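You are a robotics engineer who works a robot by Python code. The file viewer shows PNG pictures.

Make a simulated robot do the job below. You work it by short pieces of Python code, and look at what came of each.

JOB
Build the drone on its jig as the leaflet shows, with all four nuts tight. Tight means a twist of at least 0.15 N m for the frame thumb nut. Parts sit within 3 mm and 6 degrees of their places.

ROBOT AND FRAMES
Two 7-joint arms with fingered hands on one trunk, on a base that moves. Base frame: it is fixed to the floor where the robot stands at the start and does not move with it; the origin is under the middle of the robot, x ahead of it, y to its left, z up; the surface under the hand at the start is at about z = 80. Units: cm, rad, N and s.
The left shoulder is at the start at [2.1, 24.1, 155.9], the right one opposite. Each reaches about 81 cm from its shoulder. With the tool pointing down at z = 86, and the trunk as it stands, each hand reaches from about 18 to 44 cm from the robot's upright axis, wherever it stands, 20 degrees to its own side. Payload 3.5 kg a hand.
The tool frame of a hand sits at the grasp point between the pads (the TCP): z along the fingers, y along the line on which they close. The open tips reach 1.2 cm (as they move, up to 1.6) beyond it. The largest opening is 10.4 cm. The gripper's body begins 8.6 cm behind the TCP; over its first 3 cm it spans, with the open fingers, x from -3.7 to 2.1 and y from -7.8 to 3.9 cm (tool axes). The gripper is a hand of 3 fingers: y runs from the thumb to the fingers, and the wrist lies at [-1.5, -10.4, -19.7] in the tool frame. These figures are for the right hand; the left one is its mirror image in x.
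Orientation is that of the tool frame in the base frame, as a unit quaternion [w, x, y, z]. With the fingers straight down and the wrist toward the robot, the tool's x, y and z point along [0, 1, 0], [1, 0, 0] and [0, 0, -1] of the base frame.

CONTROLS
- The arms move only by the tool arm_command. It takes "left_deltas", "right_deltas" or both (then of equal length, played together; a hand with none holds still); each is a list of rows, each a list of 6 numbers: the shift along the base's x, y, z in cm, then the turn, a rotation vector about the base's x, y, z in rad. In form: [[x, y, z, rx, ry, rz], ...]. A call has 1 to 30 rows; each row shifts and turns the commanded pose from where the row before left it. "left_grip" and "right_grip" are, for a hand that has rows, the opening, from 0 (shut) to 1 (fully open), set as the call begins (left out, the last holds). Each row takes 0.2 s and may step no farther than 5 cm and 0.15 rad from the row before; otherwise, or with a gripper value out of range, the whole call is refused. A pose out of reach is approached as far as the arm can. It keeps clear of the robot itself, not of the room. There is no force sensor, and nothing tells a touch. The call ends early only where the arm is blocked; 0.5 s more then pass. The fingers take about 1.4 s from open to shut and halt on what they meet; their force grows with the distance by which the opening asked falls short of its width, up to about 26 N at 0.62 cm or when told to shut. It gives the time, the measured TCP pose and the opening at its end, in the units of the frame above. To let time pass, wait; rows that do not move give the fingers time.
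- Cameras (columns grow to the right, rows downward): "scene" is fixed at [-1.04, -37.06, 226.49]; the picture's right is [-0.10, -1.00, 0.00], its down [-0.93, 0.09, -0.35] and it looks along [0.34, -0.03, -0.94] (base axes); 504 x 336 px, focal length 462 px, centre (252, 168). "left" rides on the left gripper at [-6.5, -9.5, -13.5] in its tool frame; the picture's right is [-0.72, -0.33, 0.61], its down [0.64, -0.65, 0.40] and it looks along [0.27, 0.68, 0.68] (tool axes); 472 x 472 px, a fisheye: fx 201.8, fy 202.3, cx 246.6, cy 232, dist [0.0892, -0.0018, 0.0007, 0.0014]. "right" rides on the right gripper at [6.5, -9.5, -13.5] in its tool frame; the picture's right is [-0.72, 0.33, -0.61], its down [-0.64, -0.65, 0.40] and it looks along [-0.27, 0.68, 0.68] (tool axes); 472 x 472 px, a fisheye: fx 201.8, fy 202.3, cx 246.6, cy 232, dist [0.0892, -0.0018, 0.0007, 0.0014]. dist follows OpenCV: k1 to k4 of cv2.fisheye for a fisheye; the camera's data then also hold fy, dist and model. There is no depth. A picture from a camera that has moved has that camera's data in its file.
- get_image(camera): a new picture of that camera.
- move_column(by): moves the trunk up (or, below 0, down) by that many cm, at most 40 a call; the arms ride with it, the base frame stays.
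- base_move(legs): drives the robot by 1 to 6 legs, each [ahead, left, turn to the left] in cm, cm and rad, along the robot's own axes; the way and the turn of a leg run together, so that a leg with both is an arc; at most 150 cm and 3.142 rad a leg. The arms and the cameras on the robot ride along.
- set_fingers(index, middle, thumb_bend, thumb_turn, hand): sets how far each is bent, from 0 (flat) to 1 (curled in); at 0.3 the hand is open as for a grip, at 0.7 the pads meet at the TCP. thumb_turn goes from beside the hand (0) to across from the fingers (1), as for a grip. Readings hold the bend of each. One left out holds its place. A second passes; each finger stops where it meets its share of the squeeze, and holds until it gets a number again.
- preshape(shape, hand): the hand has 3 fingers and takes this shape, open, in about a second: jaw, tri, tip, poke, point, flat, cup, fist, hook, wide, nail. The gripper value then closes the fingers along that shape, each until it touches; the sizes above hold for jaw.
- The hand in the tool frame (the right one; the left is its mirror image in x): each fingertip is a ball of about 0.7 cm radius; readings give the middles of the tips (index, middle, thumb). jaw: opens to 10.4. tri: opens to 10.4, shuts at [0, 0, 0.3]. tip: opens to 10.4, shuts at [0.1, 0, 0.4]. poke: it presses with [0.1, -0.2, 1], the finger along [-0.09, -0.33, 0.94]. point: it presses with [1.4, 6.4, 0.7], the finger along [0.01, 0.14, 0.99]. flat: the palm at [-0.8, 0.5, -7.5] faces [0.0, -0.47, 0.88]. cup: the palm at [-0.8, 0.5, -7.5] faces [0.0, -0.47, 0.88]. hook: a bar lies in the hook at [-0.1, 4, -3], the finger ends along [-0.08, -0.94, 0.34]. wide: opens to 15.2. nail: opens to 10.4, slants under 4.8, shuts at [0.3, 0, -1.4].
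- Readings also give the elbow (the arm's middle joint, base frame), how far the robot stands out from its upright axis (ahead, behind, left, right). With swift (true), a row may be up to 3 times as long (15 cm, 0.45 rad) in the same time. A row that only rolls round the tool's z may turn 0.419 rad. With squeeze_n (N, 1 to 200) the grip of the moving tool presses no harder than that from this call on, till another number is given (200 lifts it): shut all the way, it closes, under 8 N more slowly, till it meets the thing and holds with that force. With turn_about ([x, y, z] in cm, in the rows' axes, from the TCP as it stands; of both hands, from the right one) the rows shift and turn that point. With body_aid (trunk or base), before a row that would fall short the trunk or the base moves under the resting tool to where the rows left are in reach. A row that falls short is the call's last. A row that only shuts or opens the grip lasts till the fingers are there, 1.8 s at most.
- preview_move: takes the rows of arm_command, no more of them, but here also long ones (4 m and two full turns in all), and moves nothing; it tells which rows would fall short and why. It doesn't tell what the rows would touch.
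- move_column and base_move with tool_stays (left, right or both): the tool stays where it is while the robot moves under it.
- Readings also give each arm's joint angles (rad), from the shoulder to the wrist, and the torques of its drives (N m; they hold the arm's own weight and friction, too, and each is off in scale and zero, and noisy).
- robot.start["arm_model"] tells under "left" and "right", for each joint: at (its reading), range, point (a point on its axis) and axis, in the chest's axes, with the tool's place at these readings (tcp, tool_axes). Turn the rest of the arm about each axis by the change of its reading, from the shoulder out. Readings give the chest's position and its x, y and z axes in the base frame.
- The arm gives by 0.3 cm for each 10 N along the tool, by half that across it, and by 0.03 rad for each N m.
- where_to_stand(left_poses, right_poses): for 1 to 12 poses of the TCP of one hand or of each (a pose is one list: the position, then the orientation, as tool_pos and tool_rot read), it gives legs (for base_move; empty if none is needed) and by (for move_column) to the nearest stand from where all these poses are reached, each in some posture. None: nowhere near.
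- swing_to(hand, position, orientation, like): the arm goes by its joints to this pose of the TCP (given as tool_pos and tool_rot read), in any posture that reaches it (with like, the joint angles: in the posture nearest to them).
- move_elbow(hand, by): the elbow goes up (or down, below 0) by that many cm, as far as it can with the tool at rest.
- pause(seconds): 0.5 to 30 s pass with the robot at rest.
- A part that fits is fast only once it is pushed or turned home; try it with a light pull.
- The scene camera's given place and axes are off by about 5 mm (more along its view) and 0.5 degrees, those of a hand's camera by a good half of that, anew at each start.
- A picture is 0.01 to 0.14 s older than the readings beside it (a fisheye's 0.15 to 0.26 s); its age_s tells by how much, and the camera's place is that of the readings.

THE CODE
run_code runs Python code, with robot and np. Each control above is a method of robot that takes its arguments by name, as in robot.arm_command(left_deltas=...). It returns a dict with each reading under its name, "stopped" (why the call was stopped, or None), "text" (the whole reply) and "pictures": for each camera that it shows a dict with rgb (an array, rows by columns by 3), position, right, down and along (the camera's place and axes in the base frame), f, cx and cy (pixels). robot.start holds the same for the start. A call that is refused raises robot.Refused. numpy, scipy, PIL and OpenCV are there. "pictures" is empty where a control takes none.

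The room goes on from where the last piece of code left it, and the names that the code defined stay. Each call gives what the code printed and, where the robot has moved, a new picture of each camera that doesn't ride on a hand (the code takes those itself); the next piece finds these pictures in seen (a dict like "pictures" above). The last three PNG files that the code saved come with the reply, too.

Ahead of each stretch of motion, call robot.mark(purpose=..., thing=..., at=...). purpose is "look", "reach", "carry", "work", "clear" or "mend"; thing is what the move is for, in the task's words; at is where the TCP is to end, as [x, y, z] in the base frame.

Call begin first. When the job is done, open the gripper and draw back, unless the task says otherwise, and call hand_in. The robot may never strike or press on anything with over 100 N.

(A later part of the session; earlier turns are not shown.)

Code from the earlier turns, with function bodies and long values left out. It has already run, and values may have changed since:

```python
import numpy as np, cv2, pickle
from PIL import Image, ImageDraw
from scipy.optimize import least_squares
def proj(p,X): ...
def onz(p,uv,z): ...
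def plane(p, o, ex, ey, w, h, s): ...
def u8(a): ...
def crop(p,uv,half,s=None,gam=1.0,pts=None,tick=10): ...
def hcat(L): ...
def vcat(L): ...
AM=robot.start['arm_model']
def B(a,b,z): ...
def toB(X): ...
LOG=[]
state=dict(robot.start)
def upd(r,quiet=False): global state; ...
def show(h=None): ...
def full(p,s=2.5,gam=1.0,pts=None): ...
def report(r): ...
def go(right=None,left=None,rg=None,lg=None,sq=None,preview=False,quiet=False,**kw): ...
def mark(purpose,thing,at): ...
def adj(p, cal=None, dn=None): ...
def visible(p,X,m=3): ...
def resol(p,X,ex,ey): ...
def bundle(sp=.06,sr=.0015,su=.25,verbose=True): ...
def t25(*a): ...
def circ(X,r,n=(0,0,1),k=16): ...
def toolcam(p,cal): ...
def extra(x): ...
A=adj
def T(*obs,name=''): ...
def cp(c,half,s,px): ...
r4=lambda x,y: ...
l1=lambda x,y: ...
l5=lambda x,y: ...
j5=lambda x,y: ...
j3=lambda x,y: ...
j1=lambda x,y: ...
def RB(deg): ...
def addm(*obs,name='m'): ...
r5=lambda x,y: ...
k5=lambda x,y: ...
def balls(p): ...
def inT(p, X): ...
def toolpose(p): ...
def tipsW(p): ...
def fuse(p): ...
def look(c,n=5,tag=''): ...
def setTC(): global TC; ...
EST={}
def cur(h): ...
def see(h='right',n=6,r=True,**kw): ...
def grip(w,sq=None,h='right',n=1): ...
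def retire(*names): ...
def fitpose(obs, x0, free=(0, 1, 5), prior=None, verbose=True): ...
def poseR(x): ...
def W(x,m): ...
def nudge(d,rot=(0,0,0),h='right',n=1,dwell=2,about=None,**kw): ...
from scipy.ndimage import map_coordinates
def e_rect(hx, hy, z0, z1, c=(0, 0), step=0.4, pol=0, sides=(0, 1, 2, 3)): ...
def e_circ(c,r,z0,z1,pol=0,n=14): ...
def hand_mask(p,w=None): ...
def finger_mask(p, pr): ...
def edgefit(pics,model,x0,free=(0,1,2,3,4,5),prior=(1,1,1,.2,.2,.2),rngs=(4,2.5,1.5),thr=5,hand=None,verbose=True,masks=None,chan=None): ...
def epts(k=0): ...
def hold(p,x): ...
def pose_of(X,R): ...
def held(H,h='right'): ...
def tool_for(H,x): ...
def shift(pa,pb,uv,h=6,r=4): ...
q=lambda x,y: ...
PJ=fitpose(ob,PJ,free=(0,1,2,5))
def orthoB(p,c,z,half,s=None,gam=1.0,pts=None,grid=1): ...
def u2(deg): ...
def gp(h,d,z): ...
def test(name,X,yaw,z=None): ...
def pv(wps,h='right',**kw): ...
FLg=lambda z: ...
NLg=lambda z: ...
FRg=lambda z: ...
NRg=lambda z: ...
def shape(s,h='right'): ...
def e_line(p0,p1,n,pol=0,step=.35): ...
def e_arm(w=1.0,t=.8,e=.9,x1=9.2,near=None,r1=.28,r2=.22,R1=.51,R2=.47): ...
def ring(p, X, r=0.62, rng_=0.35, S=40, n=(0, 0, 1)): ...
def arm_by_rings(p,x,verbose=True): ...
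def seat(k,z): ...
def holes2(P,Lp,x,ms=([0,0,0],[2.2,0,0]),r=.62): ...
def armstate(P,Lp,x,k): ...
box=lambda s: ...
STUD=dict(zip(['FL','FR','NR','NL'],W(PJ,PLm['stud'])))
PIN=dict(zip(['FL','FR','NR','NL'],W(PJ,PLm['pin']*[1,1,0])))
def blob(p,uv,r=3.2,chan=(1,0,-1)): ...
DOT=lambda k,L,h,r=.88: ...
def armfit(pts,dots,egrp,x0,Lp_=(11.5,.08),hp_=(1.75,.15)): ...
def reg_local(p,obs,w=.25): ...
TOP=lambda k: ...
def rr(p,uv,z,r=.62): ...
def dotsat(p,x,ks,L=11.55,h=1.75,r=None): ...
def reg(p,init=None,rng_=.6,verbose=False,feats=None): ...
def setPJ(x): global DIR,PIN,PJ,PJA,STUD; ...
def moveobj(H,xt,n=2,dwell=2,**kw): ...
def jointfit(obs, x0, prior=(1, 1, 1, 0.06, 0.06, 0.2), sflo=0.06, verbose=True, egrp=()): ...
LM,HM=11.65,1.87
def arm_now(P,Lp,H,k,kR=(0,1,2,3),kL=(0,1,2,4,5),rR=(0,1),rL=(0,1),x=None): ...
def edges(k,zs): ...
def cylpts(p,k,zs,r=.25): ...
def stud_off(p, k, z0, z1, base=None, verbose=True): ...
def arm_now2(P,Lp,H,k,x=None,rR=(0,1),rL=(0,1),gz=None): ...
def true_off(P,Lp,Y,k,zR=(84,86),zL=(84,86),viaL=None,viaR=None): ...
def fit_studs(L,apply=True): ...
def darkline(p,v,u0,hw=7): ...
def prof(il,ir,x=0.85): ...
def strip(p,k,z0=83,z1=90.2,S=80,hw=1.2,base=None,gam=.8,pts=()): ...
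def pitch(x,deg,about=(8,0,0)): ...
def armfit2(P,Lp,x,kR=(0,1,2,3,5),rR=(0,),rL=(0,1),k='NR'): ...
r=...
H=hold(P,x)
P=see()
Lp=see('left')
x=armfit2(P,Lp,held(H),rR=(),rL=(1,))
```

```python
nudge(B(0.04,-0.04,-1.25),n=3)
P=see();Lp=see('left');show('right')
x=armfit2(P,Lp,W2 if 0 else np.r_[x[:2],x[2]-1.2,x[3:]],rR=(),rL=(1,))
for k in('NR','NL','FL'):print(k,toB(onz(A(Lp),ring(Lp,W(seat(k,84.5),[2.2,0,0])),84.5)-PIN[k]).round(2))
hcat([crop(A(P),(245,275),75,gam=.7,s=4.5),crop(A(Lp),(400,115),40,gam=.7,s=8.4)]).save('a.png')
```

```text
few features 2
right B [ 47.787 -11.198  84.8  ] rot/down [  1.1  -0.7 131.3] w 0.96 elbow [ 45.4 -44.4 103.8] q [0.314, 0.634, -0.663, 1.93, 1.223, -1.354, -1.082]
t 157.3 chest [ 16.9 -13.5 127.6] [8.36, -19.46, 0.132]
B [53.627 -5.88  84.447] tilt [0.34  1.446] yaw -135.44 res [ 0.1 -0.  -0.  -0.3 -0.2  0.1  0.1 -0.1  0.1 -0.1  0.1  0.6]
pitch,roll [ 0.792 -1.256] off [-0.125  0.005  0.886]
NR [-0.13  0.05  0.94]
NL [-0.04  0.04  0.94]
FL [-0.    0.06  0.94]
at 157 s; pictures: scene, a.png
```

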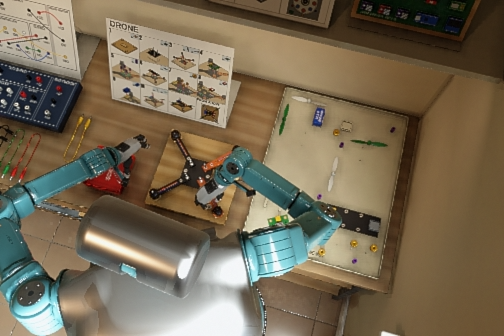

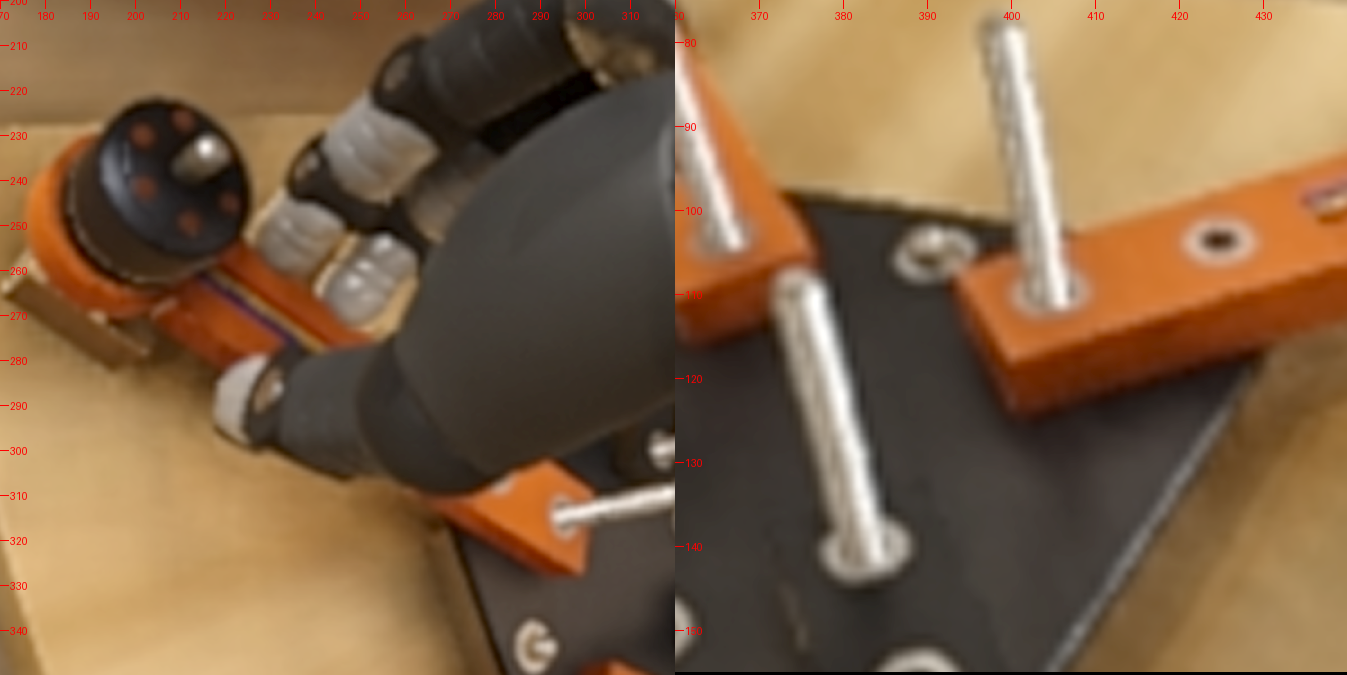

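```python
def views(tgt,hw=3.5,n=8,since=0):
    L=[]
    for p in LOG[since:]:
        if p['cam']=='scene':continue
        a=A(p)
        if visible(a,np.array([tgt+B(i*hw,j*hw,0) for i in(-1,0,1) for j in(-1,0,1)])): L.append((round(np.linalg.norm(a['position']-tgt),1),p['i'],p['cam'][0],toB(a['position']).round(0).tolist()))
    L.sort(key=lambda t:t[0]);print(*L[:n],sep='\n');return [l[1] for l in L]
I=views(B(46.8,-34,80.6),n=14)
hcat([crop(A(LOG[i]),proj(A(LOG[i]),B(46.8,-34,81)),55,s=4.5,gam=.8) for i in I[:3]]).save('a.png')
```

```text
(np.float64(19.0), 72, 'r', [54.0, -35.0, 98.0])
(np.float64(37.7), 6, 'r', [53.0, -33.0, 118.0])
(np.float64(37.7), 7, 'r', [53.0, -33.0, 118.0])
(np.float64(43.6), 38, 'r', [85.0, -23.0, 97.0])
(np.float64(44.3), 36, 'r', [86.0, -23.0, 98.0])
(np.float64(44.7), 4, 'r', [55.0, -38.0, 124.0])
(np.float64(45.3), 2, 'r', [37.0, -28.0, 124.0])
at 157 s; pictures: a.png
```

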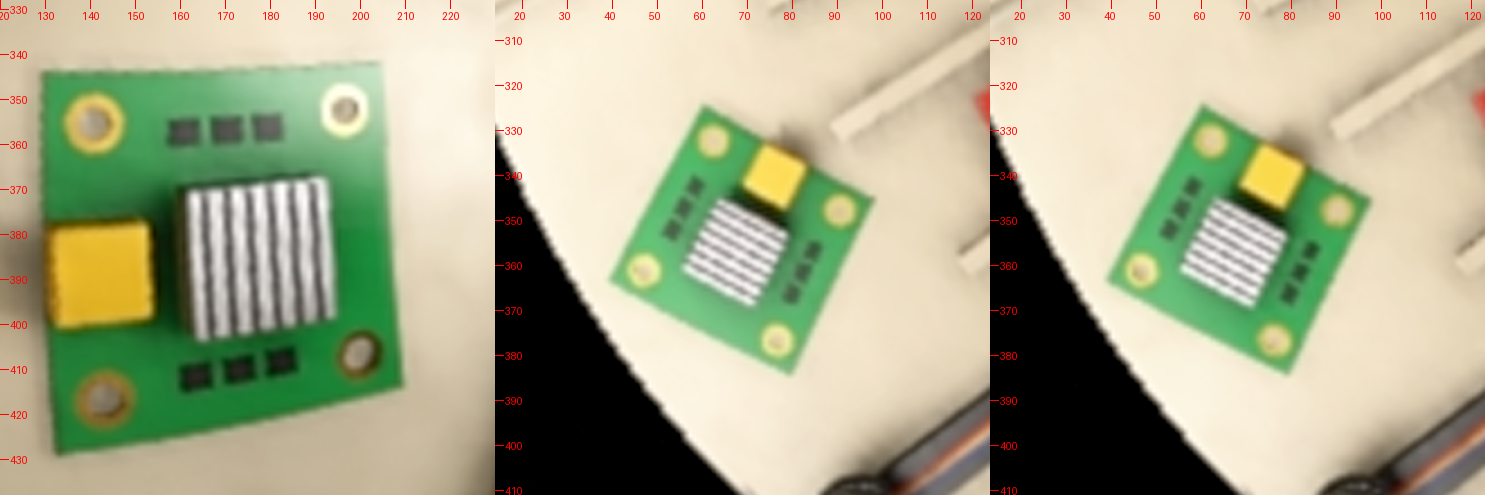

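```python
p=LOG[72];q6=LOG[6]
ob=[(p,m,rr(p,uv,80.48,.6)) for m,uv in(([2.4,-2.4,0],(141,355.5)),([-2.4,-2.4,0],(196.5,352.5)),([-2.4,2.4,0],(200,406.5)),([2.4,2.4,0],(143,416.5)))]
xp=fitpose(ob,np.r_[B(46.8,-34,80.48),0,0,np.radians(30)],free=(0,1,2,5))
def planeO(p,x,z,half=4,S=55,gam=.8):
    R=poseR(x);im=u8(plane(A(p),W(x,[half,half,z]),-R[:,1],-R[:,0],2*half,2*half,S));I=Image.fromarray(u8(255*(im/255.)**gam));d=ImageDraw.Draw(I)
    for i in range(-int(half),int(half)+1):
        d.text((2,(half-i)*S-5),str(i),fill=(255,0,0));d.text(((half-i)*S-4,2),str(i),fill=(255,0,0))
        for j in range(-int(half),int(half)+1):d.ellipse([(half-j)*S-1,(half-i)*S-1,(half-j)*S+1,(half-i)*S+1],fill=(0,200,255))
    return I
vcat([hcat([planeO(LOG[i],xp,z) for i in(72,2,38)]) for z in(0,1.0)]).save('a.png')
for y in(120,-60,30):
    for z in(None,138):test('pdb z%s'%z,B(46.8,-34,81.6),y,z)
for y in(0,180,90):test('jig',PJ[:3]+[0,0,2],y)
print(AM['right']['range'])
```

```text
B [ 46.887 -33.853  80.527] tilt [0. 0.] yaw 27.78 res [-0.1 -0.2 -0.2  0.3  0.4  0.   0.  -0.1]
pdb zNone 120 err 0.0 [-0.6  1.3 -0.2  2.   1.7 -0.7 -1.6] [ 42. -60. 119.]
pdb z138 120 err 0.0 [-0.3  1.  -0.4  1.6  1.6 -0.9 -1.8] [ 38. -57. 120.]
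pdb zNone -60 err 0.0 [-0.6 -0.2  0.   2.3 -0.8 -1.6  1.4] [ 14. -37. 102.]
pdb z138 -60 err 0.0 [-0.5  0.  -0.1  1.9 -0.7 -1.4  1.8] [ 18. -40. 111.]
pdb zNone 30 err 0.0 [-0.5  1.4 -0.8  2.3 -0.6 -0.9  1.8] [ 42. -61. 120.]
pdb z138 30 err 0.0 [-0.8  0.5 -0.   1.9  0.1 -0.4  0.4] [ 21. -54. 118.]
jig 0 err 0.0 [ 0.1 -0.2 -0.4  1.9 -0.7 -1.5  0.8] [ 29. -26.  98.]
jig 180 err 0.0 [ 1.   0.2 -1.1  1.   1.5 -1.7 -2. ] [ 54. -26. 110.]
jig 90 err 0.0 [ 0.4  0.4 -0.6  1.8  0.8 -1.2 -0.4] [ 45. -39. 102.]
[[-1.15192, 2.96706], [-0.40143, 2.56563], [-2.56563, 2.56563], [0.03491, 2.51327], [-2.86234, 2.86234], [-2.00713, 2.00713], [-3.00197, 3.00197]]
at 157 s; pictures: a.png
```

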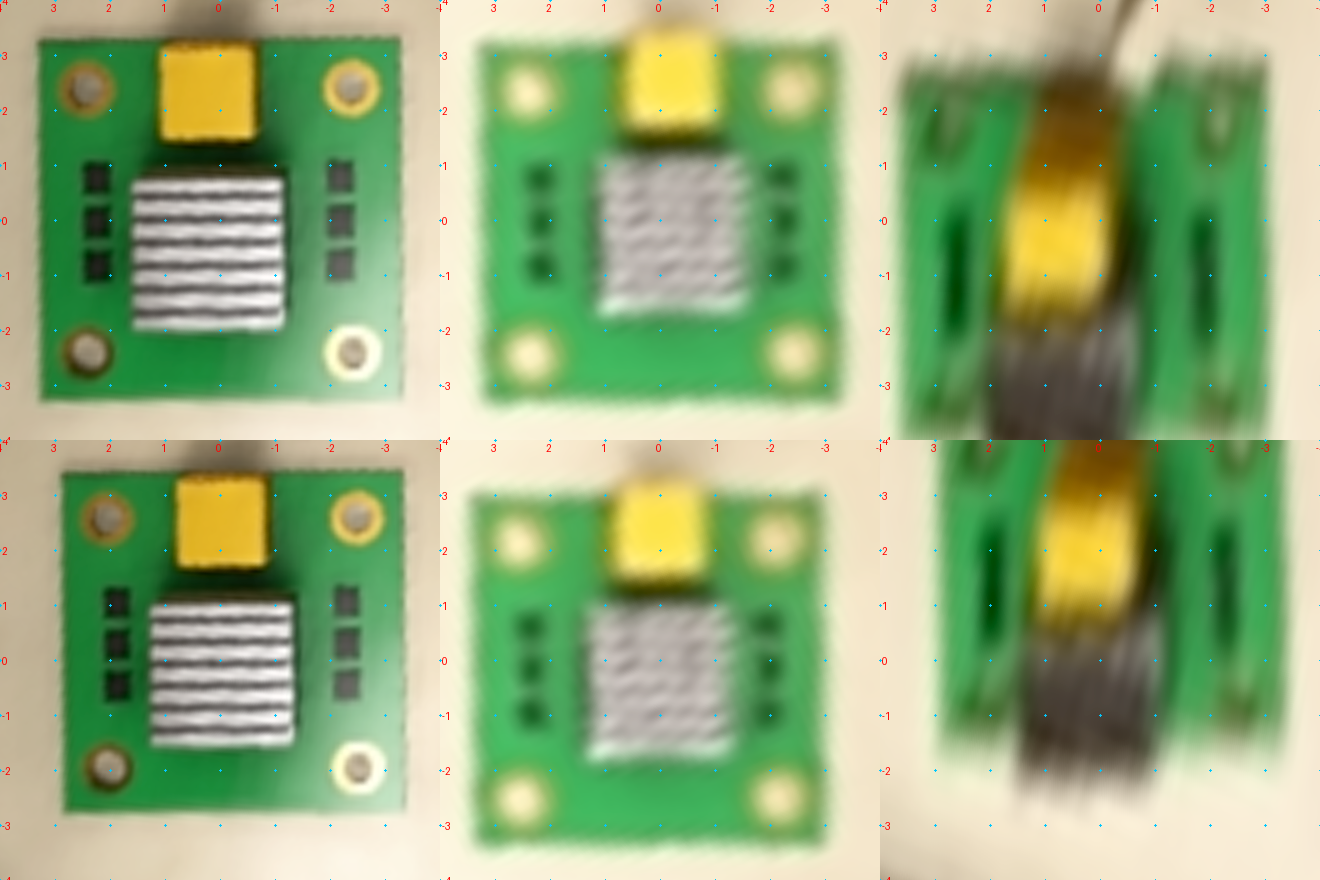

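```python
X0,R0_=cur('right')
mark('clear','orange arm, near right',X0+[0,0,6])
r=upd(robot.arm_command(right_deltas=[[0.]*6]*2+[[0,0,1.5,0,0,0]],right_grip=4.2/10.4));report(r)
G=W(xp,[-.3,0,0]);G[2]=81.6
mark('reach','green power board',G)
go(right=[(X0+[0,0,6.5],R0_),(G+B(0,6,9),RB(120)),(G+[0,0,2.6],RB(117.8))],v=4,blend=2.5)
P=see()
MP=[[2.4,2.4,0],[2.4,-2.4,0],[-2.4,-2.4,0],[-2.4,2.4,0]]
crop(A(P),proj(A(P),G),70,gam=.8,pts=[W(xp,m) for m in MP]+[W(xp,[-.3+i*1.32,j*1.32,.8]) for i in(-1,1) for j in(-1,1)]).save('a.png');print(P['tips'],P['dn'])
```

```text
right B [ 46.63  -34.051  83.82 ] rot/down [ -0.4   0.4 118.1] w 4.08 elbow [ 37.6 -61.1 117.6] q [-0.745, 1.162, 0.103, 2.094, 1.609, -0.918, -1.466]
t 162.1 chest [ 17.1 -13.5 127.9] [8.36, -19.46, 0.132]
few features 2
[[ 0.9   2.78  0.37]
 [-0.91  2.82  0.44]
 [ 0.   -2.86  0.44]] [0. 0. 0. 0. 0. 0.]
at 162 s; pictures: scene, a.png
```

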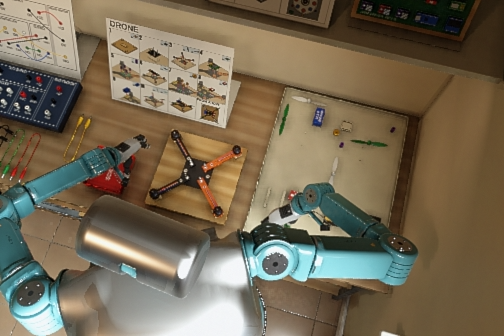

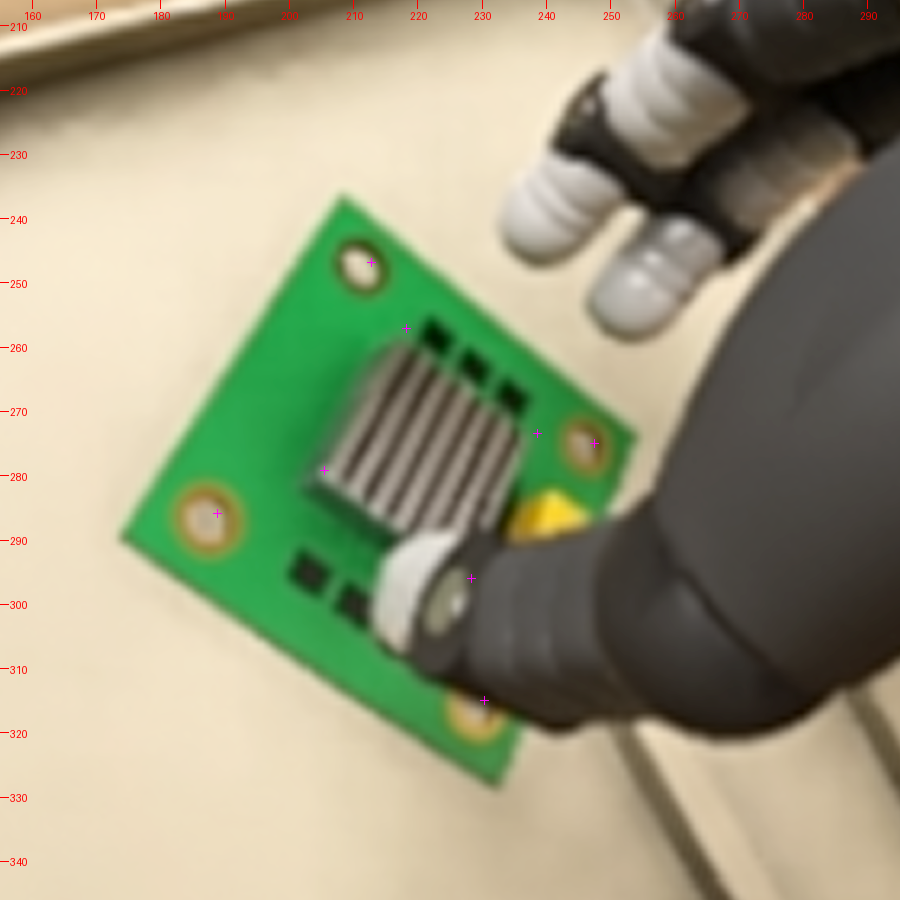

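```python
ob=[(P,m,rr(P,uv,80.45,.6)) for m,uv in(([-2.4,2.4,0],(211,247.5)),([2.4,2.4,0],(246,275.3)),([-2.4,-2.4,0],(187.3,287)))]
xp2=fitpose(ob,xp,free=(0,1,2,5))
hcat([planeO(P,xp2,z,S=70) for z in(0,.8)]).save('a.png')
print(inT(P,W(xp2,[-.3,0,0])))
```

```text
B [ 46.881 -33.952  80.34 ] tilt [0. 0.] yaw 28.17 res [-0.1  0.2  0.1 -0.1 -0.  -0.1]
[ 0.027 -0.085  3.459]
at 162 s; pictures: a.png
```

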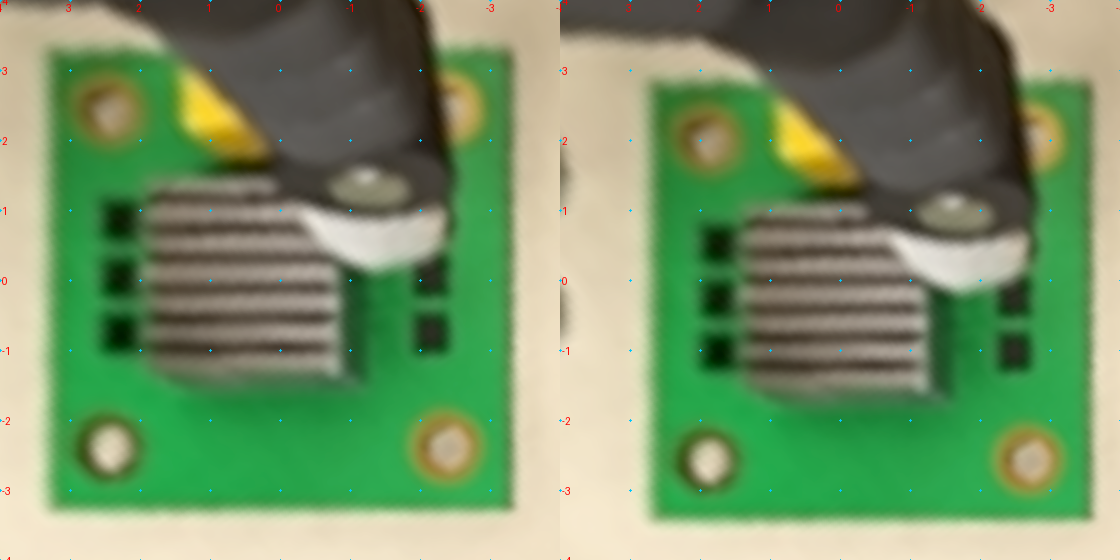

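```python
X,R=toolpose(P)
nudge(R@[0.03,-0.085,0]+[0,0,-2.0],n=2,dwell=0);nudge([0,0,-.52],dwell=1);print(toB(cur('right')[0]))
grip(0,6,n=4)
retire('pdb')
mark('carry','green power board onto the four studs',PJ[:3]+[0,0,2.1])
nudge([0,0,.3],dwell=0);nudge([0,0,1.2],n=2);show('right')
P=see();X,R=toolpose(P);print(toB(X),P['tips'])
x=xp2.copy();x[2]=X[2]-1.15
crop(A(P),proj(A(P),x[:3]),70,gam=.8,pts=[W(x,m) for m in MP]).save('a.png')
```

```text
[ 46.453 -33.98   81.9  ]
width 2.17 [[0.89, 1.46, 0.53], [-0.88, 1.7, 0.42], [0.02, -2.34, 0.32]] [0.63, 0.62, 0.59, 1.0] t 165.0
right B [ 46.634 -34.06   82.91 ] rot/down [ -0.4   0.6 118.1] w 2.08 elbow [ 37.4 -61.2 117.2] q [-0.705, 1.15, 0.052, 2.065, 1.6, -0.915, -1.482]
t 166.6 chest [ 17.  -13.5 127.9] [8.36, -19.46, 0.132]
few features 2
[ 46.598 -33.927  82.817] [[ 0.92  1.55  0.36]
 [-0.86  1.55  0.43]
 [ 0.05 -2.17  0.33]]
at 167 s; pictures: scene, a.png
```

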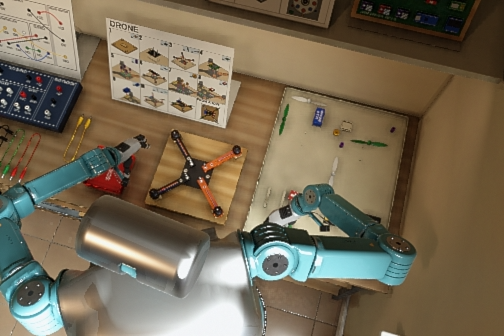

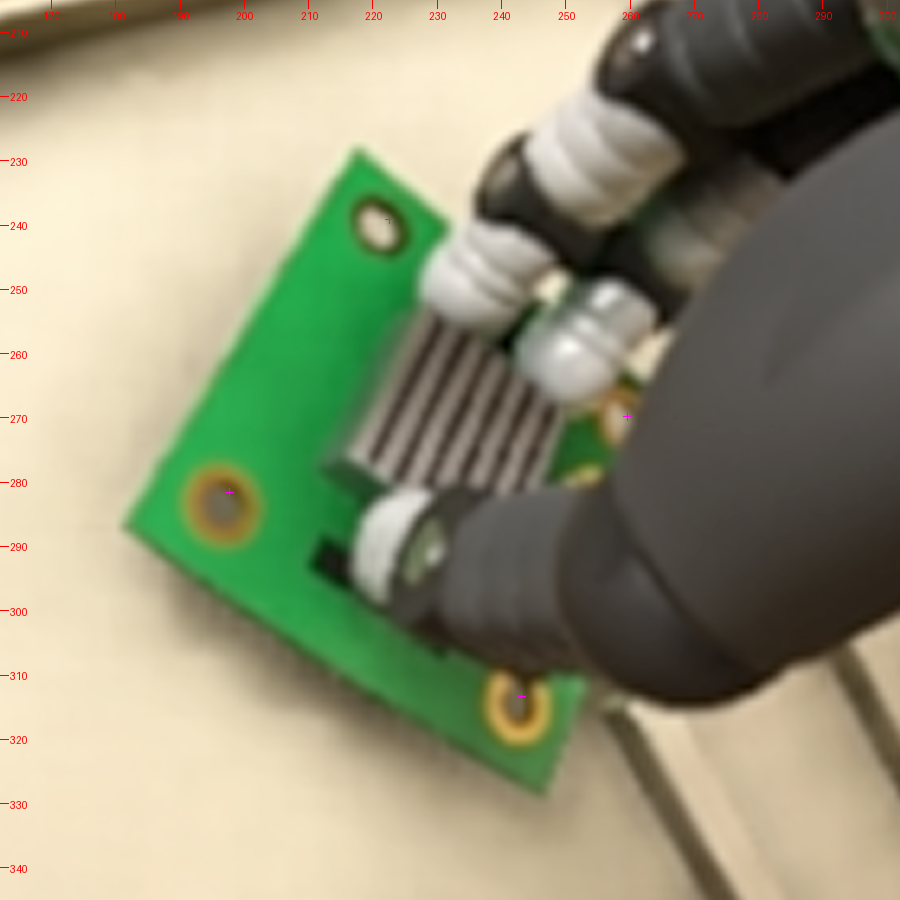

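```python
ob=[(P,m,rr(P,uv,x[2],.55)) for m,uv in(([-2.4,2.4,0],(221,240)),([2.4,-2.4,0],(242.5,314.5)),([-2.4,-2.4,0],(196.5,283.5)))]
x=fitpose(ob,x,free=range(6),prior=(1,1,1,.05,.05,.2))
EP=e_rect(3.28,3.28,-.16,0,sides=(0,1,2,3))
x2=edgefit([P],EP,x,hand=P,prior=(.2,.2,.2,.05,.05,.05),rngs=(2,1.5))
H=hold(P,x);print(H)
def onstuds(z,yaw=90):return np.r_[PJ[:2],z,0,0,PJ[5]+np.radians(yaw)]
Xg,Rg=tool_for(H,onstuds(88.95))
wps=[(cur('right')[0]+B(1,2,9),RB(122)),(B(53,-14,93),RB(160)),(Xg+[0,0,2],Rg),(Xg,Rg)]
pv(wps);print(toB(Xg))
```

```text
B [ 46.914 -34.088  81.414] tilt [-2.444  3.286] yaw 29.0 res [ 0.   0.   0.1 -0.  -0.1 -0. ]
B [ 46.866 -33.836  81.08 ] tilt [-0.69  4.28] yaw 29.38 n [36] med 0.19
(array([-0.209, -0.279,  1.404]), array([[-0.998,  0.015, -0.066],
       [ 0.015,  1.   ,  0.001],
       [ 0.066,  0.   , -0.998]]))
every row is in reach
[55.875 -3.787 90.338]
at 167 s; pictures: scene
```

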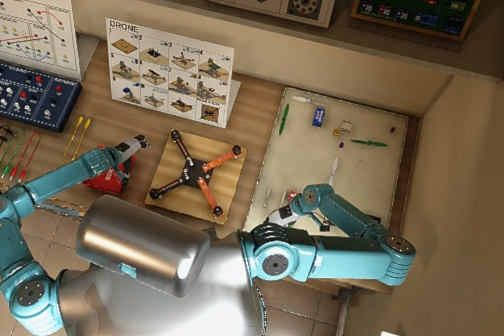

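```python
Xg,Rg=tool_for(H,onstuds(89.2))
wps=[(cur('right')[0]+B(1,2,9),RB(122)),(B(53,-14,93),RB(160)),(Xg+[0,0,2],Rg),(Xg,Rg)]
go(right=wps,v=4,w=.13)
P=see();Lp=see('left');x=held(H)
hcat([crop(A(P),proj(A(P),x[:3]+[0,0,-1]),60,gam=.7,s=6,pts=[W(x,m) for m in MP]+[TOP(k) for k in STUD]),crop(A(Lp),proj(A(Lp),x[:3]+[0,0,-1.5]),60,gam=.7,s=6,pts=[W(x,m) for m in MP]+[TOP(k) for k in STUD])]).save('a.png')
```

```text
right B [55.751 -3.985 90.91 ] rot/down [  0.6  -6.1 178.8] w 2.13 elbow [ 54.5 -29.3 110. ] q [0.948, 0.34, -0.962, 1.299, 1.503, -1.791, -1.826]
t 170.1 chest [ 17.1 -13.4 127.6] [8.36, -19.46, 0.132]
few features 2
at 170 s; pictures: scene, a.png
```

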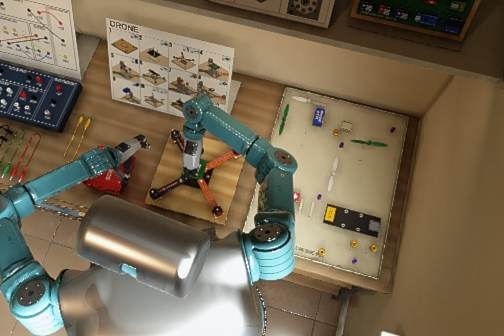

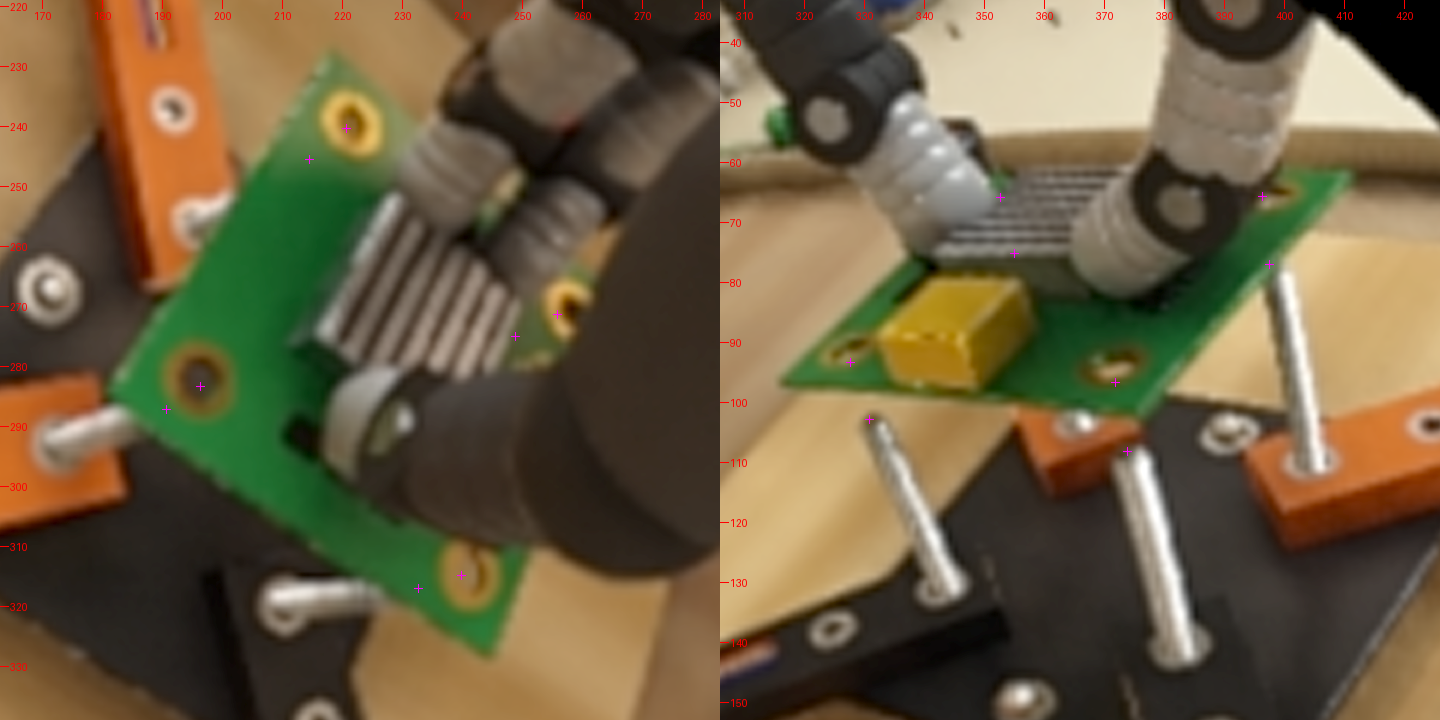

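```python
print(P['dn'],Lp['dn'])
KM={'NL':[2.4,2.4,0],'FL':[2.4,-2.4,0],'FR':[-2.4,-2.4,0],'NR':[-2.4,2.4,0]}
ob=[(P,KM[k],rr(P,uv,89.4,.55)) for k,uv in(('NR',(221.3,239.3)),('FR',(196,282)),('FL',(240.8,314.3)))]+[(Lp,KM[k],rr(Lp,uv,89.4,.55)) for k,uv in(('FL',(327,91)),('NL',(371.5,93.5)))]
x=fitpose(ob,x,free=range(6),prior=(1,1,1,.2,.2,.2))
x2=edgefit([P,Lp],EP,x,hand=P,prior=(.2,.2,.2,.05,.05,.05),rngs=(2,1.5))
for k in KM:print(k,toB(W(x,KM[k])-TOP(k)).round(2),toB(W(x2,KM[k])-TOP(k)).round(2))
hcat([strip(P,k,84,90.2) for k in('NR','FR','FL')]+[strip(Lp,k,84,90.2) for k in('NR','NL','FL')]).save('b.png')
```

```text
[0. 0. 0. 0. 0. 0.] [ 0.068  0.024 -0.049  0.001 -0.001  0.001]
B [56.12  -3.705 89.556] tilt [-0.666 -0.141] yaw 89.04 res [-0.5 -0.2  0.2 -0.2 -0.1 -0.5 -0.9  0.6 -0.3 -0.1]
B [56.045 -3.639 89.455] tilt [3.31 0.84] yaw 88.81 n [35, 44] med 0.17
NL [-0.   -0.18  1.24] [-0.07 -0.11  1.35]
FL [-0.   -0.25  1.25] [-0.07 -0.2   1.27]
FR [-0.07 -0.25  1.31] [-0.16 -0.19  1.  ]
NR [-0.07 -0.18  1.3 ] [-0.16 -0.1   1.07]
at 170 s; pictures: b.png
```

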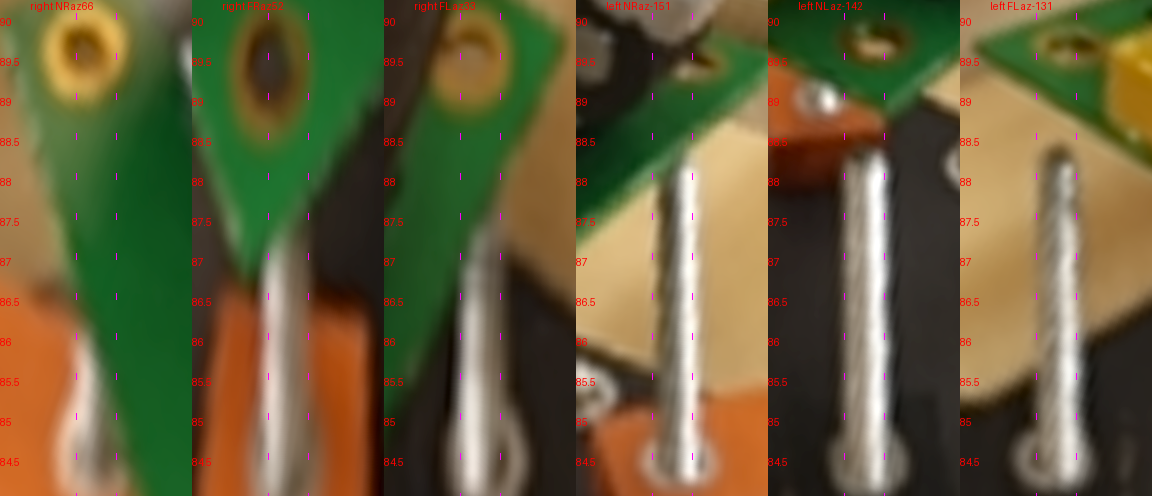

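```python
ZA=84.45
def clear_of(p,Y,r,masks):
    a=A(p);C=np.array(circ(Y,r,(0,0,1),8))
    if ((C-a['position'])@a['along']<0).any():return False
    uv=proj(a,C).round().astype(int)
    if (uv<3).any() or (uv>468).any():return False
    return not masks[uv[:,1],uv[:,0]].any()
def stud_c(p,base,z0,z1,r=.25,verbose=False):
    # sideways offset of a rod's outline: best symmetric pair of edges r from the middle
    a=A(p);d=base-a['position'];n=np.cross(d,[0,0,1]);n/=np.linalg.norm(n)
    s=np.arange(-r-.6,r+.601,.01);zs=np.linspace(z0,z1,30)
    X=np.r_[base[:2],0]+zs[:,None,None]*np.array([0,0,1.])+s[None,:,None]*n;uv=proj(a,X)
    V=np.stack([map_coordinates(a['rgb'][...,c],[uv[...,1],uv[...,0]],order=3) for c in range(3)],-1)
    return n,s,V.mean(0)
def regA(p,obs,lines=(),sp=.08,sr=.001,verbose=True):
    # obs: (world point, pixel); lines: (world point on an upright rod, pixel of its middle)
    d0=np.zeros(6)
    def res(d):
        a=adj(p,dn=d);r=[(proj(a,Y)-u)/.3 for Y,u in obs]
        for Y,u in lines:
            q0,q1=proj(a,np.array([Y,Y+[0,0,.2]]));t=(q1-q0)/np.linalg.norm(q1-q0);r.append([((q0-u)@[t[1],-t[0]])/.2])
        return np.concatenate(r+[d[:3]/sp,d[3:]/sr])
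    s=least_squares(res,d0,loss='soft_l1',f_scale=1.5);p['dn']=s.x
    if p['cam']=='right':EST['right']=(state['time_s'],*toolpose(p))
    if verbose:print('regA',p['i'],toB(s.x[:3]).round(2),np.degrees(s.x[3:]).round(2),'res',(res(s.x)[:-6]*.25).round(1))
def spx(p,k,z,off,base=None):
    a=A(p);b=STUD[k] if base is None else base;d=b-a['position'];n=np.cross(d,[0,0,1]);n/=np.linalg.norm(n);Y=np.r_[b[:2],z];return (Y,proj(a,Y+off*n))
R2={k:np.r_[PIN[k][:2],ZA] for k in PIN}
def r2obs(p,ks):
    o=[]
    for k in ks:
        u=ring(p,R2[k],.58);o.append((R2[k],u));print(p['cam'][0],k,'%.2f'%ring.score,end=' ')
    return o
hcat([full(A(P),1.6,.7,pts=list(R2.values())),full(A(Lp),1.6,.7,pts=list(R2.values()))]).save('a.png')
```

```text
at 170 s; pictures: a.png
```

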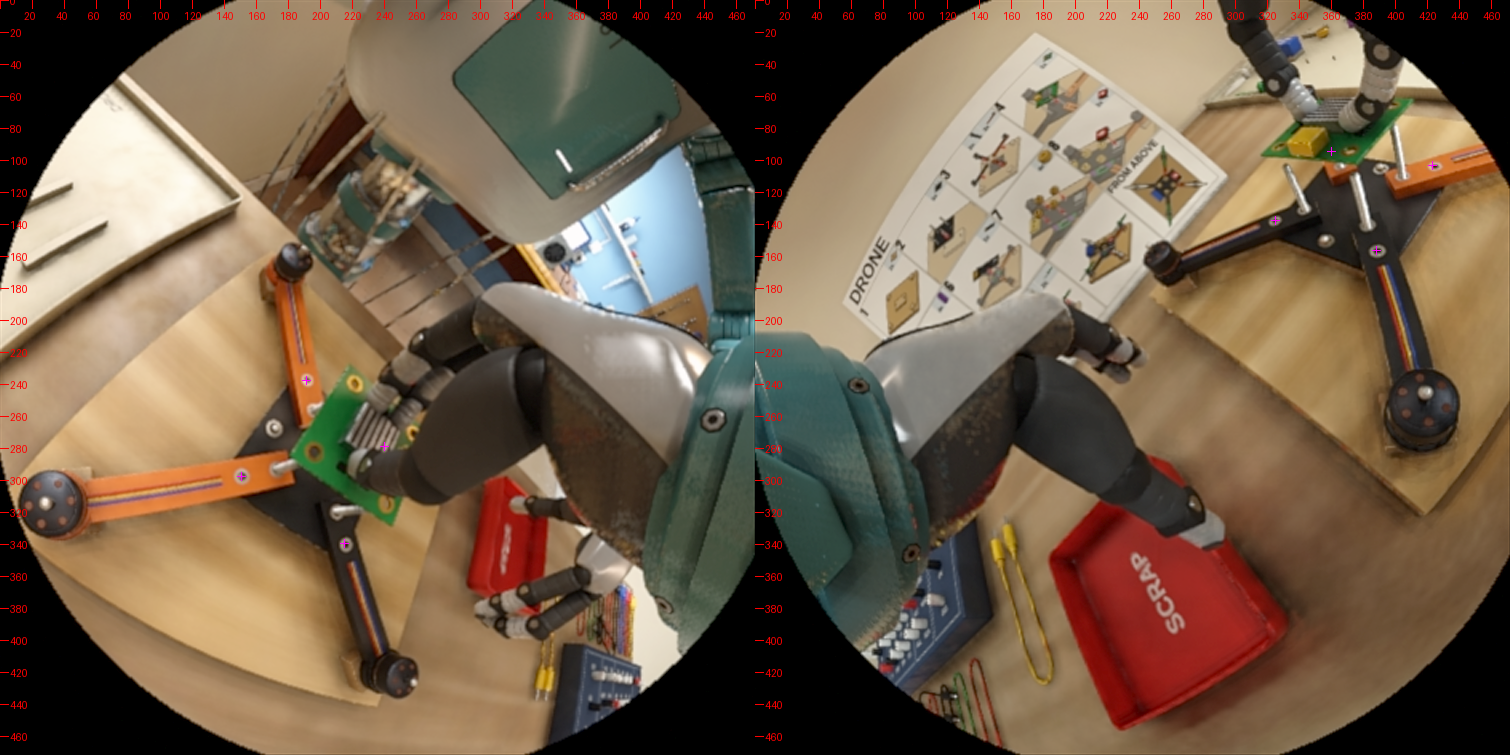

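```python
lR=[spx(P,'FR',86.5,-.03),spx(P,'FL',86.2,.02)];lL=[spx(Lp,'NR',87.5,.075),spx(Lp,'NL',87.5,.025),spx(Lp,'FL',87.5,.04)]
oR=r2obs(P,('NR','FR','FL'));oL=r2obs(Lp,('NR','NL','FL'));print()
for k,i,j in(('NR',0,0),('FL',2,2)):X=T((P,oR[i][1]),(Lp,oL[j][1]),name=k);print(toB(X-R2[k]))
regA(P,oR,lR);regA(Lp,oL,lL)
x=fitpose(ob,x,free=range(6),prior=(1,1,1,.2,.2,.2))
x2=edgefit([P,Lp],EP,x,hand=P,prior=(.2,.2,.2,.05,.05,.05),rngs=(2,1.5))
x3=jointfit(ob,x,sflo=.01,egrp=edgefit.last)
for k in KM:print(k,toB(W(x,KM[k])-TOP(k)).round(2),toB(W(x3,KM[k])-TOP(k)).round(2))
cs=[[i*3.28,j*3.28,0] for i in(-1,1) for j in(-1,1)]
hcat([crop(A(p),proj(A(p),x[:3]),55,gam=.7,s=7,pts=[W(x,m) for m in MP+cs]) for p in(P,Lp)]).save('a.png')
```

```text
r NR 0.75 r FR 0.77 r FL 0.90 l NR 0.95 l NL 0.94 l FL 0.94 
NR [52.067 -7.42  84.47 ] [[0.0, -0.1], [-0.1, 0.0]]
[-0.121  0.021  0.02 ]
FL [60.162  0.517 84.479] [[-0.1, -0.2], [-0.2, 0.0]]
[0.036 0.056 0.029]
regA 108 [-0.02  0.02 -0.16] [ 0.   -0.    0.03] res [-0.3  0.1 -0.   0.   0.  -0.5 -0.4  0.2]
regA 109 [ 0.12  0.02 -0.1 ] [0.   0.01 0.05] res [-0.5 -0.1  0.2  0.1  0.5 -0.   0.3 -0.2  0.2]
B [56.168 -3.729 89.518] tilt [-0.634 -0.179] yaw 88.88 res [-0.3 -0.4  0.  -0.2  0.1 -0.1 -0.7  0.6 -0.2 -0. ]
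B [56.087 -3.65  89.444] tilt [3.12 0.97] yaw 88.78 n [37, 45] med 0.18
B [56.075 -3.651 89.446] x-axis up 2.9 y-axis up 1.0 dir 88.6 float [-0.01 -0.   -0.  ] res [-0.2  0.2 -0.3 -0.   1.2 -0.4 -0.5  0.8 -0.2 -0.6]
NL [ 0.05 -0.2   1.2 ] [-0.03 -0.11  1.33]
FL [ 0.05 -0.28  1.22] [-0.03 -0.22  1.24]
FR [-0.03 -0.28  1.27] [-0.14 -0.21  1.  ]
NR [-0.03 -0.2   1.26] [-0.14 -0.1   1.09]
at 170 s; pictures: a.png
```

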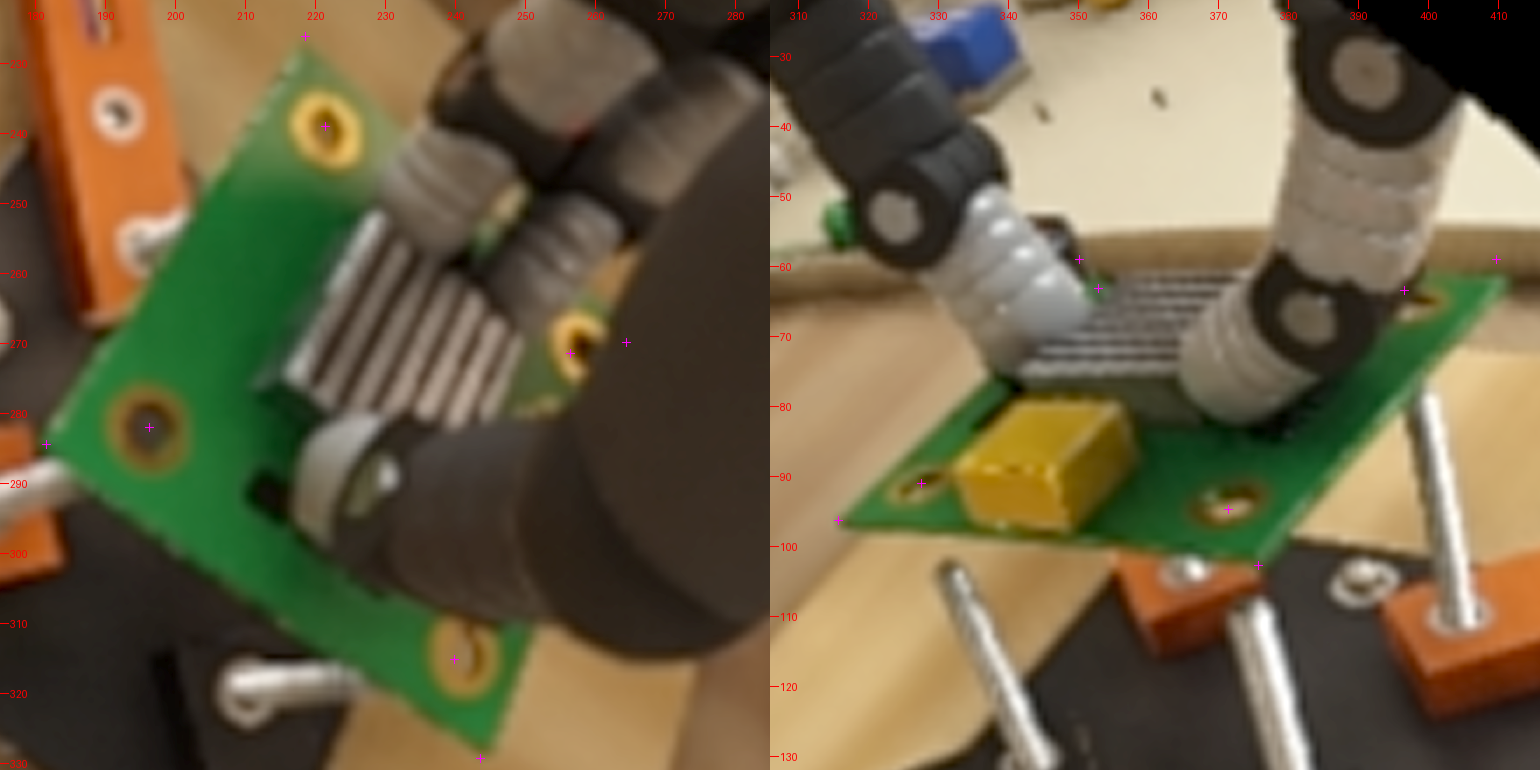

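```python
H=hold(P,x3)
moveobj(H,onstuds(88.8),n=2)
P=see(r=False);Lp=see('left');x=held(H);show('right')
regA(P,r2obs(P,('NR','FR','FL')));
def pdbfit(P,Lp,x,kR=('NR','FR','FL'),kL=('FL','NL')):
    ob=[(p,KM[k],ring(p,W(x,KM[k]),.55,rng_=.25)) for p,ks in((P,kR),(Lp,kL)) for k in ks]
    x2=edgefit([P,Lp],EP,x,hand=P,prior=(.2,.2,.2,.05,.05,.05),rngs=(2,1.5))
    x3=jointfit(ob,x2,sflo=.01,egrp=edgefit.last)
    for k in KM:print(k,toB(W(x3,KM[k])-TOP(k)).round(2))
    return x3
x=pdbfit(P,Lp,x)
hcat([strip(P,k,84,90.2) for k in('NR','FR','FL')]+[strip(Lp,k,84,90.2) for k in('NR','NL','FL')]).save('b.png')
```

```text
right B [55.821 -3.637 90.1  ] rot/down [   1.5    1.6 -179.8] w 2.13 elbow [ 54.6 -28.2 110.3] q [0.97, 0.3, -0.998, 1.246, 1.471, -1.808, -1.829]
t 171.0 chest [ 17.1 -13.4 127.6] [8.36, -19.46, 0.132]
r NR 0.82 r FR 0.85 r FL 0.90 regA 110 [ 0.03  0.04 -0.12] [ 0.01 -0.01  0.03] res [-0.3  0.2  0.   0.2  0.1 -0.4]
B [56.17  -3.391 88.767] tilt [ 0.56 -0.53] yaw 90.04 n [33, 42] med 0.19
B [56.154 -3.388 88.784] x-axis up 0.0 y-axis up -0.5 dir 89.9 float [-0.03 -0.01 -0.  ] res [-0.2  0.3 -0.3  0.1  0.  -0.5 -0.7 -0.4  0.2 -0.5]
NL [-0.01  0.1   0.48]
FL [-0.01  0.1   0.53]
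FR [-0.    0.1   0.52]
NR [-0.    0.1   0.48]
at 171 s; pictures: scene, b.png
```

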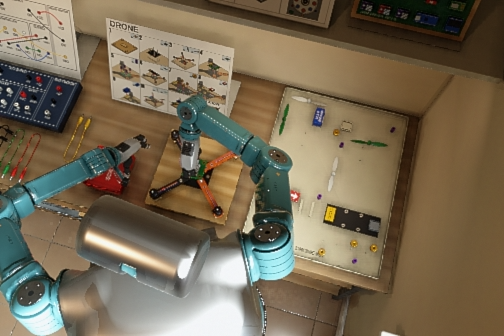

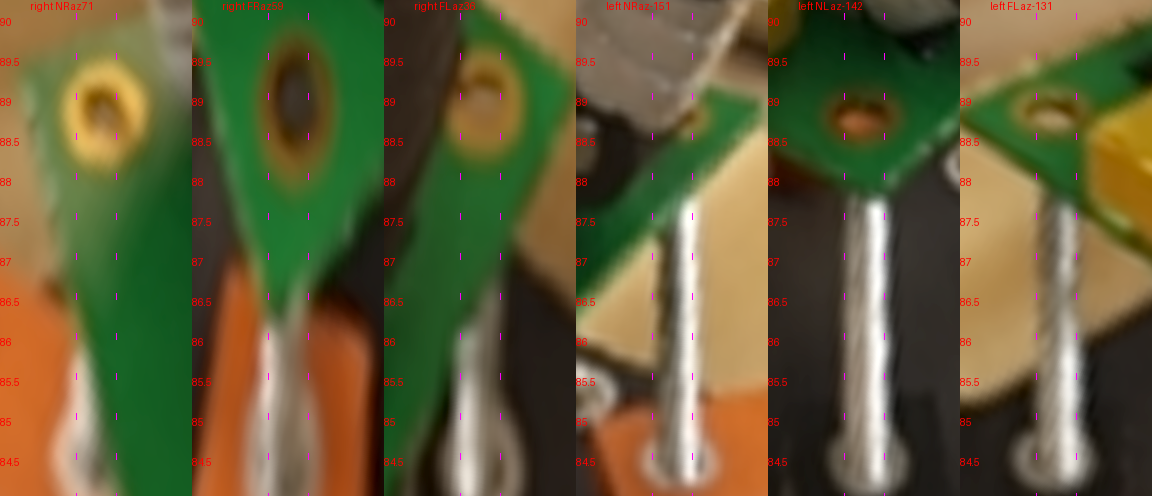

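```python
H=hold(P,x)
r=upd(robot.arm_command(right_deltas=[[*B(0,-0.11,-.1),0,0,0],[0,0,-.1,0,0,0],[0,0,-.2,0,0,0],[0,0,-.25,0,0,0],[0,0,-.25,0,0,0],[0.]*6,[0.]*6]));report(r)
P=see(r=False);Lp=see('left');x=held(H);show('right');print(x[2])
hcat([crop(A(p),proj(A(p),x[:3]),55,gam=.7,s=6.5,pts=[W(x,m) for m in MP+cs]) for p in(P,Lp)]).save('a.png')
```

```text
right B [55.911 -3.871 89.24 ] rot/down [   1.5    1.6 -179.8] w 2.14 elbow [ 54.3 -28.1 110.1] q [0.96, 0.298, -1.004, 1.227, 1.459, -1.794, -1.852]
t 172.5 chest [ 17.1 -13.4 127.6] [8.36, -19.46, 0.132]
88.06520862218278
at 173 s; pictures: scene, a.png
```

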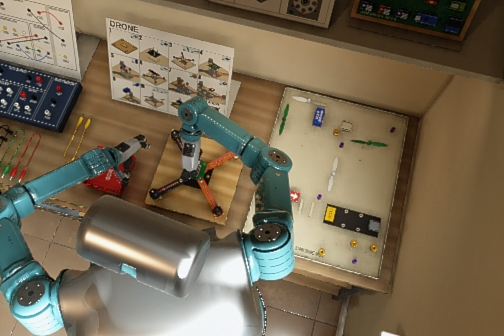

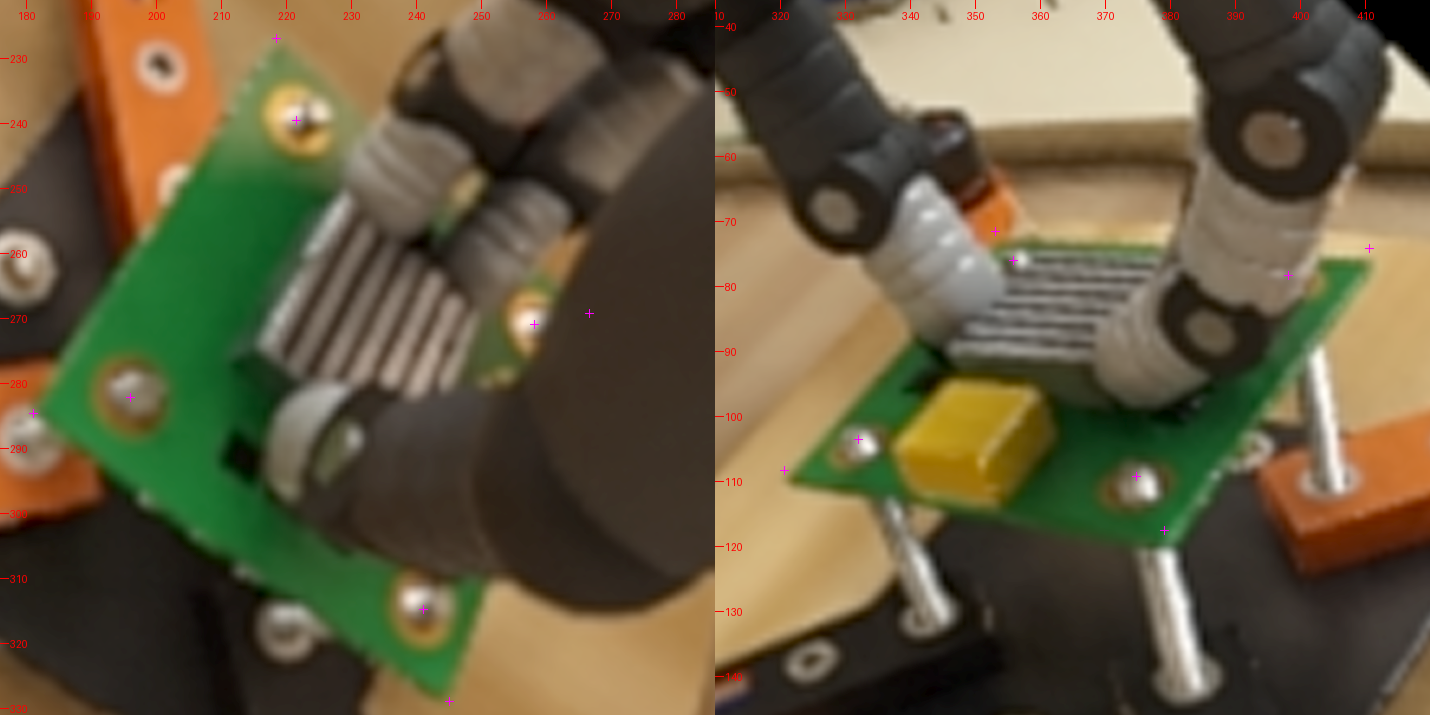

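```python
nudge(B(0,0.04,-3.3),n=5)
P=see(r=False);Lp=see('left');x=held(H);show('right');print(x[2])
regA(P,r2obs(P,('NR','FR','FL')));x=held(H)
x2=edgefit([P,Lp],EP,x,hand=P,prior=(.3,.3,.3,.05,.05,.05),rngs=(3,2,1.5))
hcat([crop(A(p),proj(A(p),x[:3]),55,gam=.7,s=6.5,pts=[W(x2,m) for m in cs]) for p in(P,Lp)]).save('a.png')
```

```text
right B [55.952 -3.672 85.94 ] rot/down [   1.5    1.6 -179.8] w 2.22 elbow [ 53.9 -27.4 109.1] q [0.935, 0.267, -1.025, 1.127, 1.421, -1.742, -1.932]
t 174.0 chest [ 17.  -13.4 127.6] [8.36, -19.46, 0.132]
84.74890182757349
r NR 0.86 r FR 0.70 r FL 0.97 regA 114 [ 0.01 -0.03 -0.05] [0.01 0.   0.01] res [ 0.1  0.1 -0.3  0.2  0.1 -0.5]
B [56.294 -3.548 84.641] tilt [-0.62 -3.86] yaw 89.78 n [32, 42] med 0.22
at 174 s; pictures: scene, a.png
```

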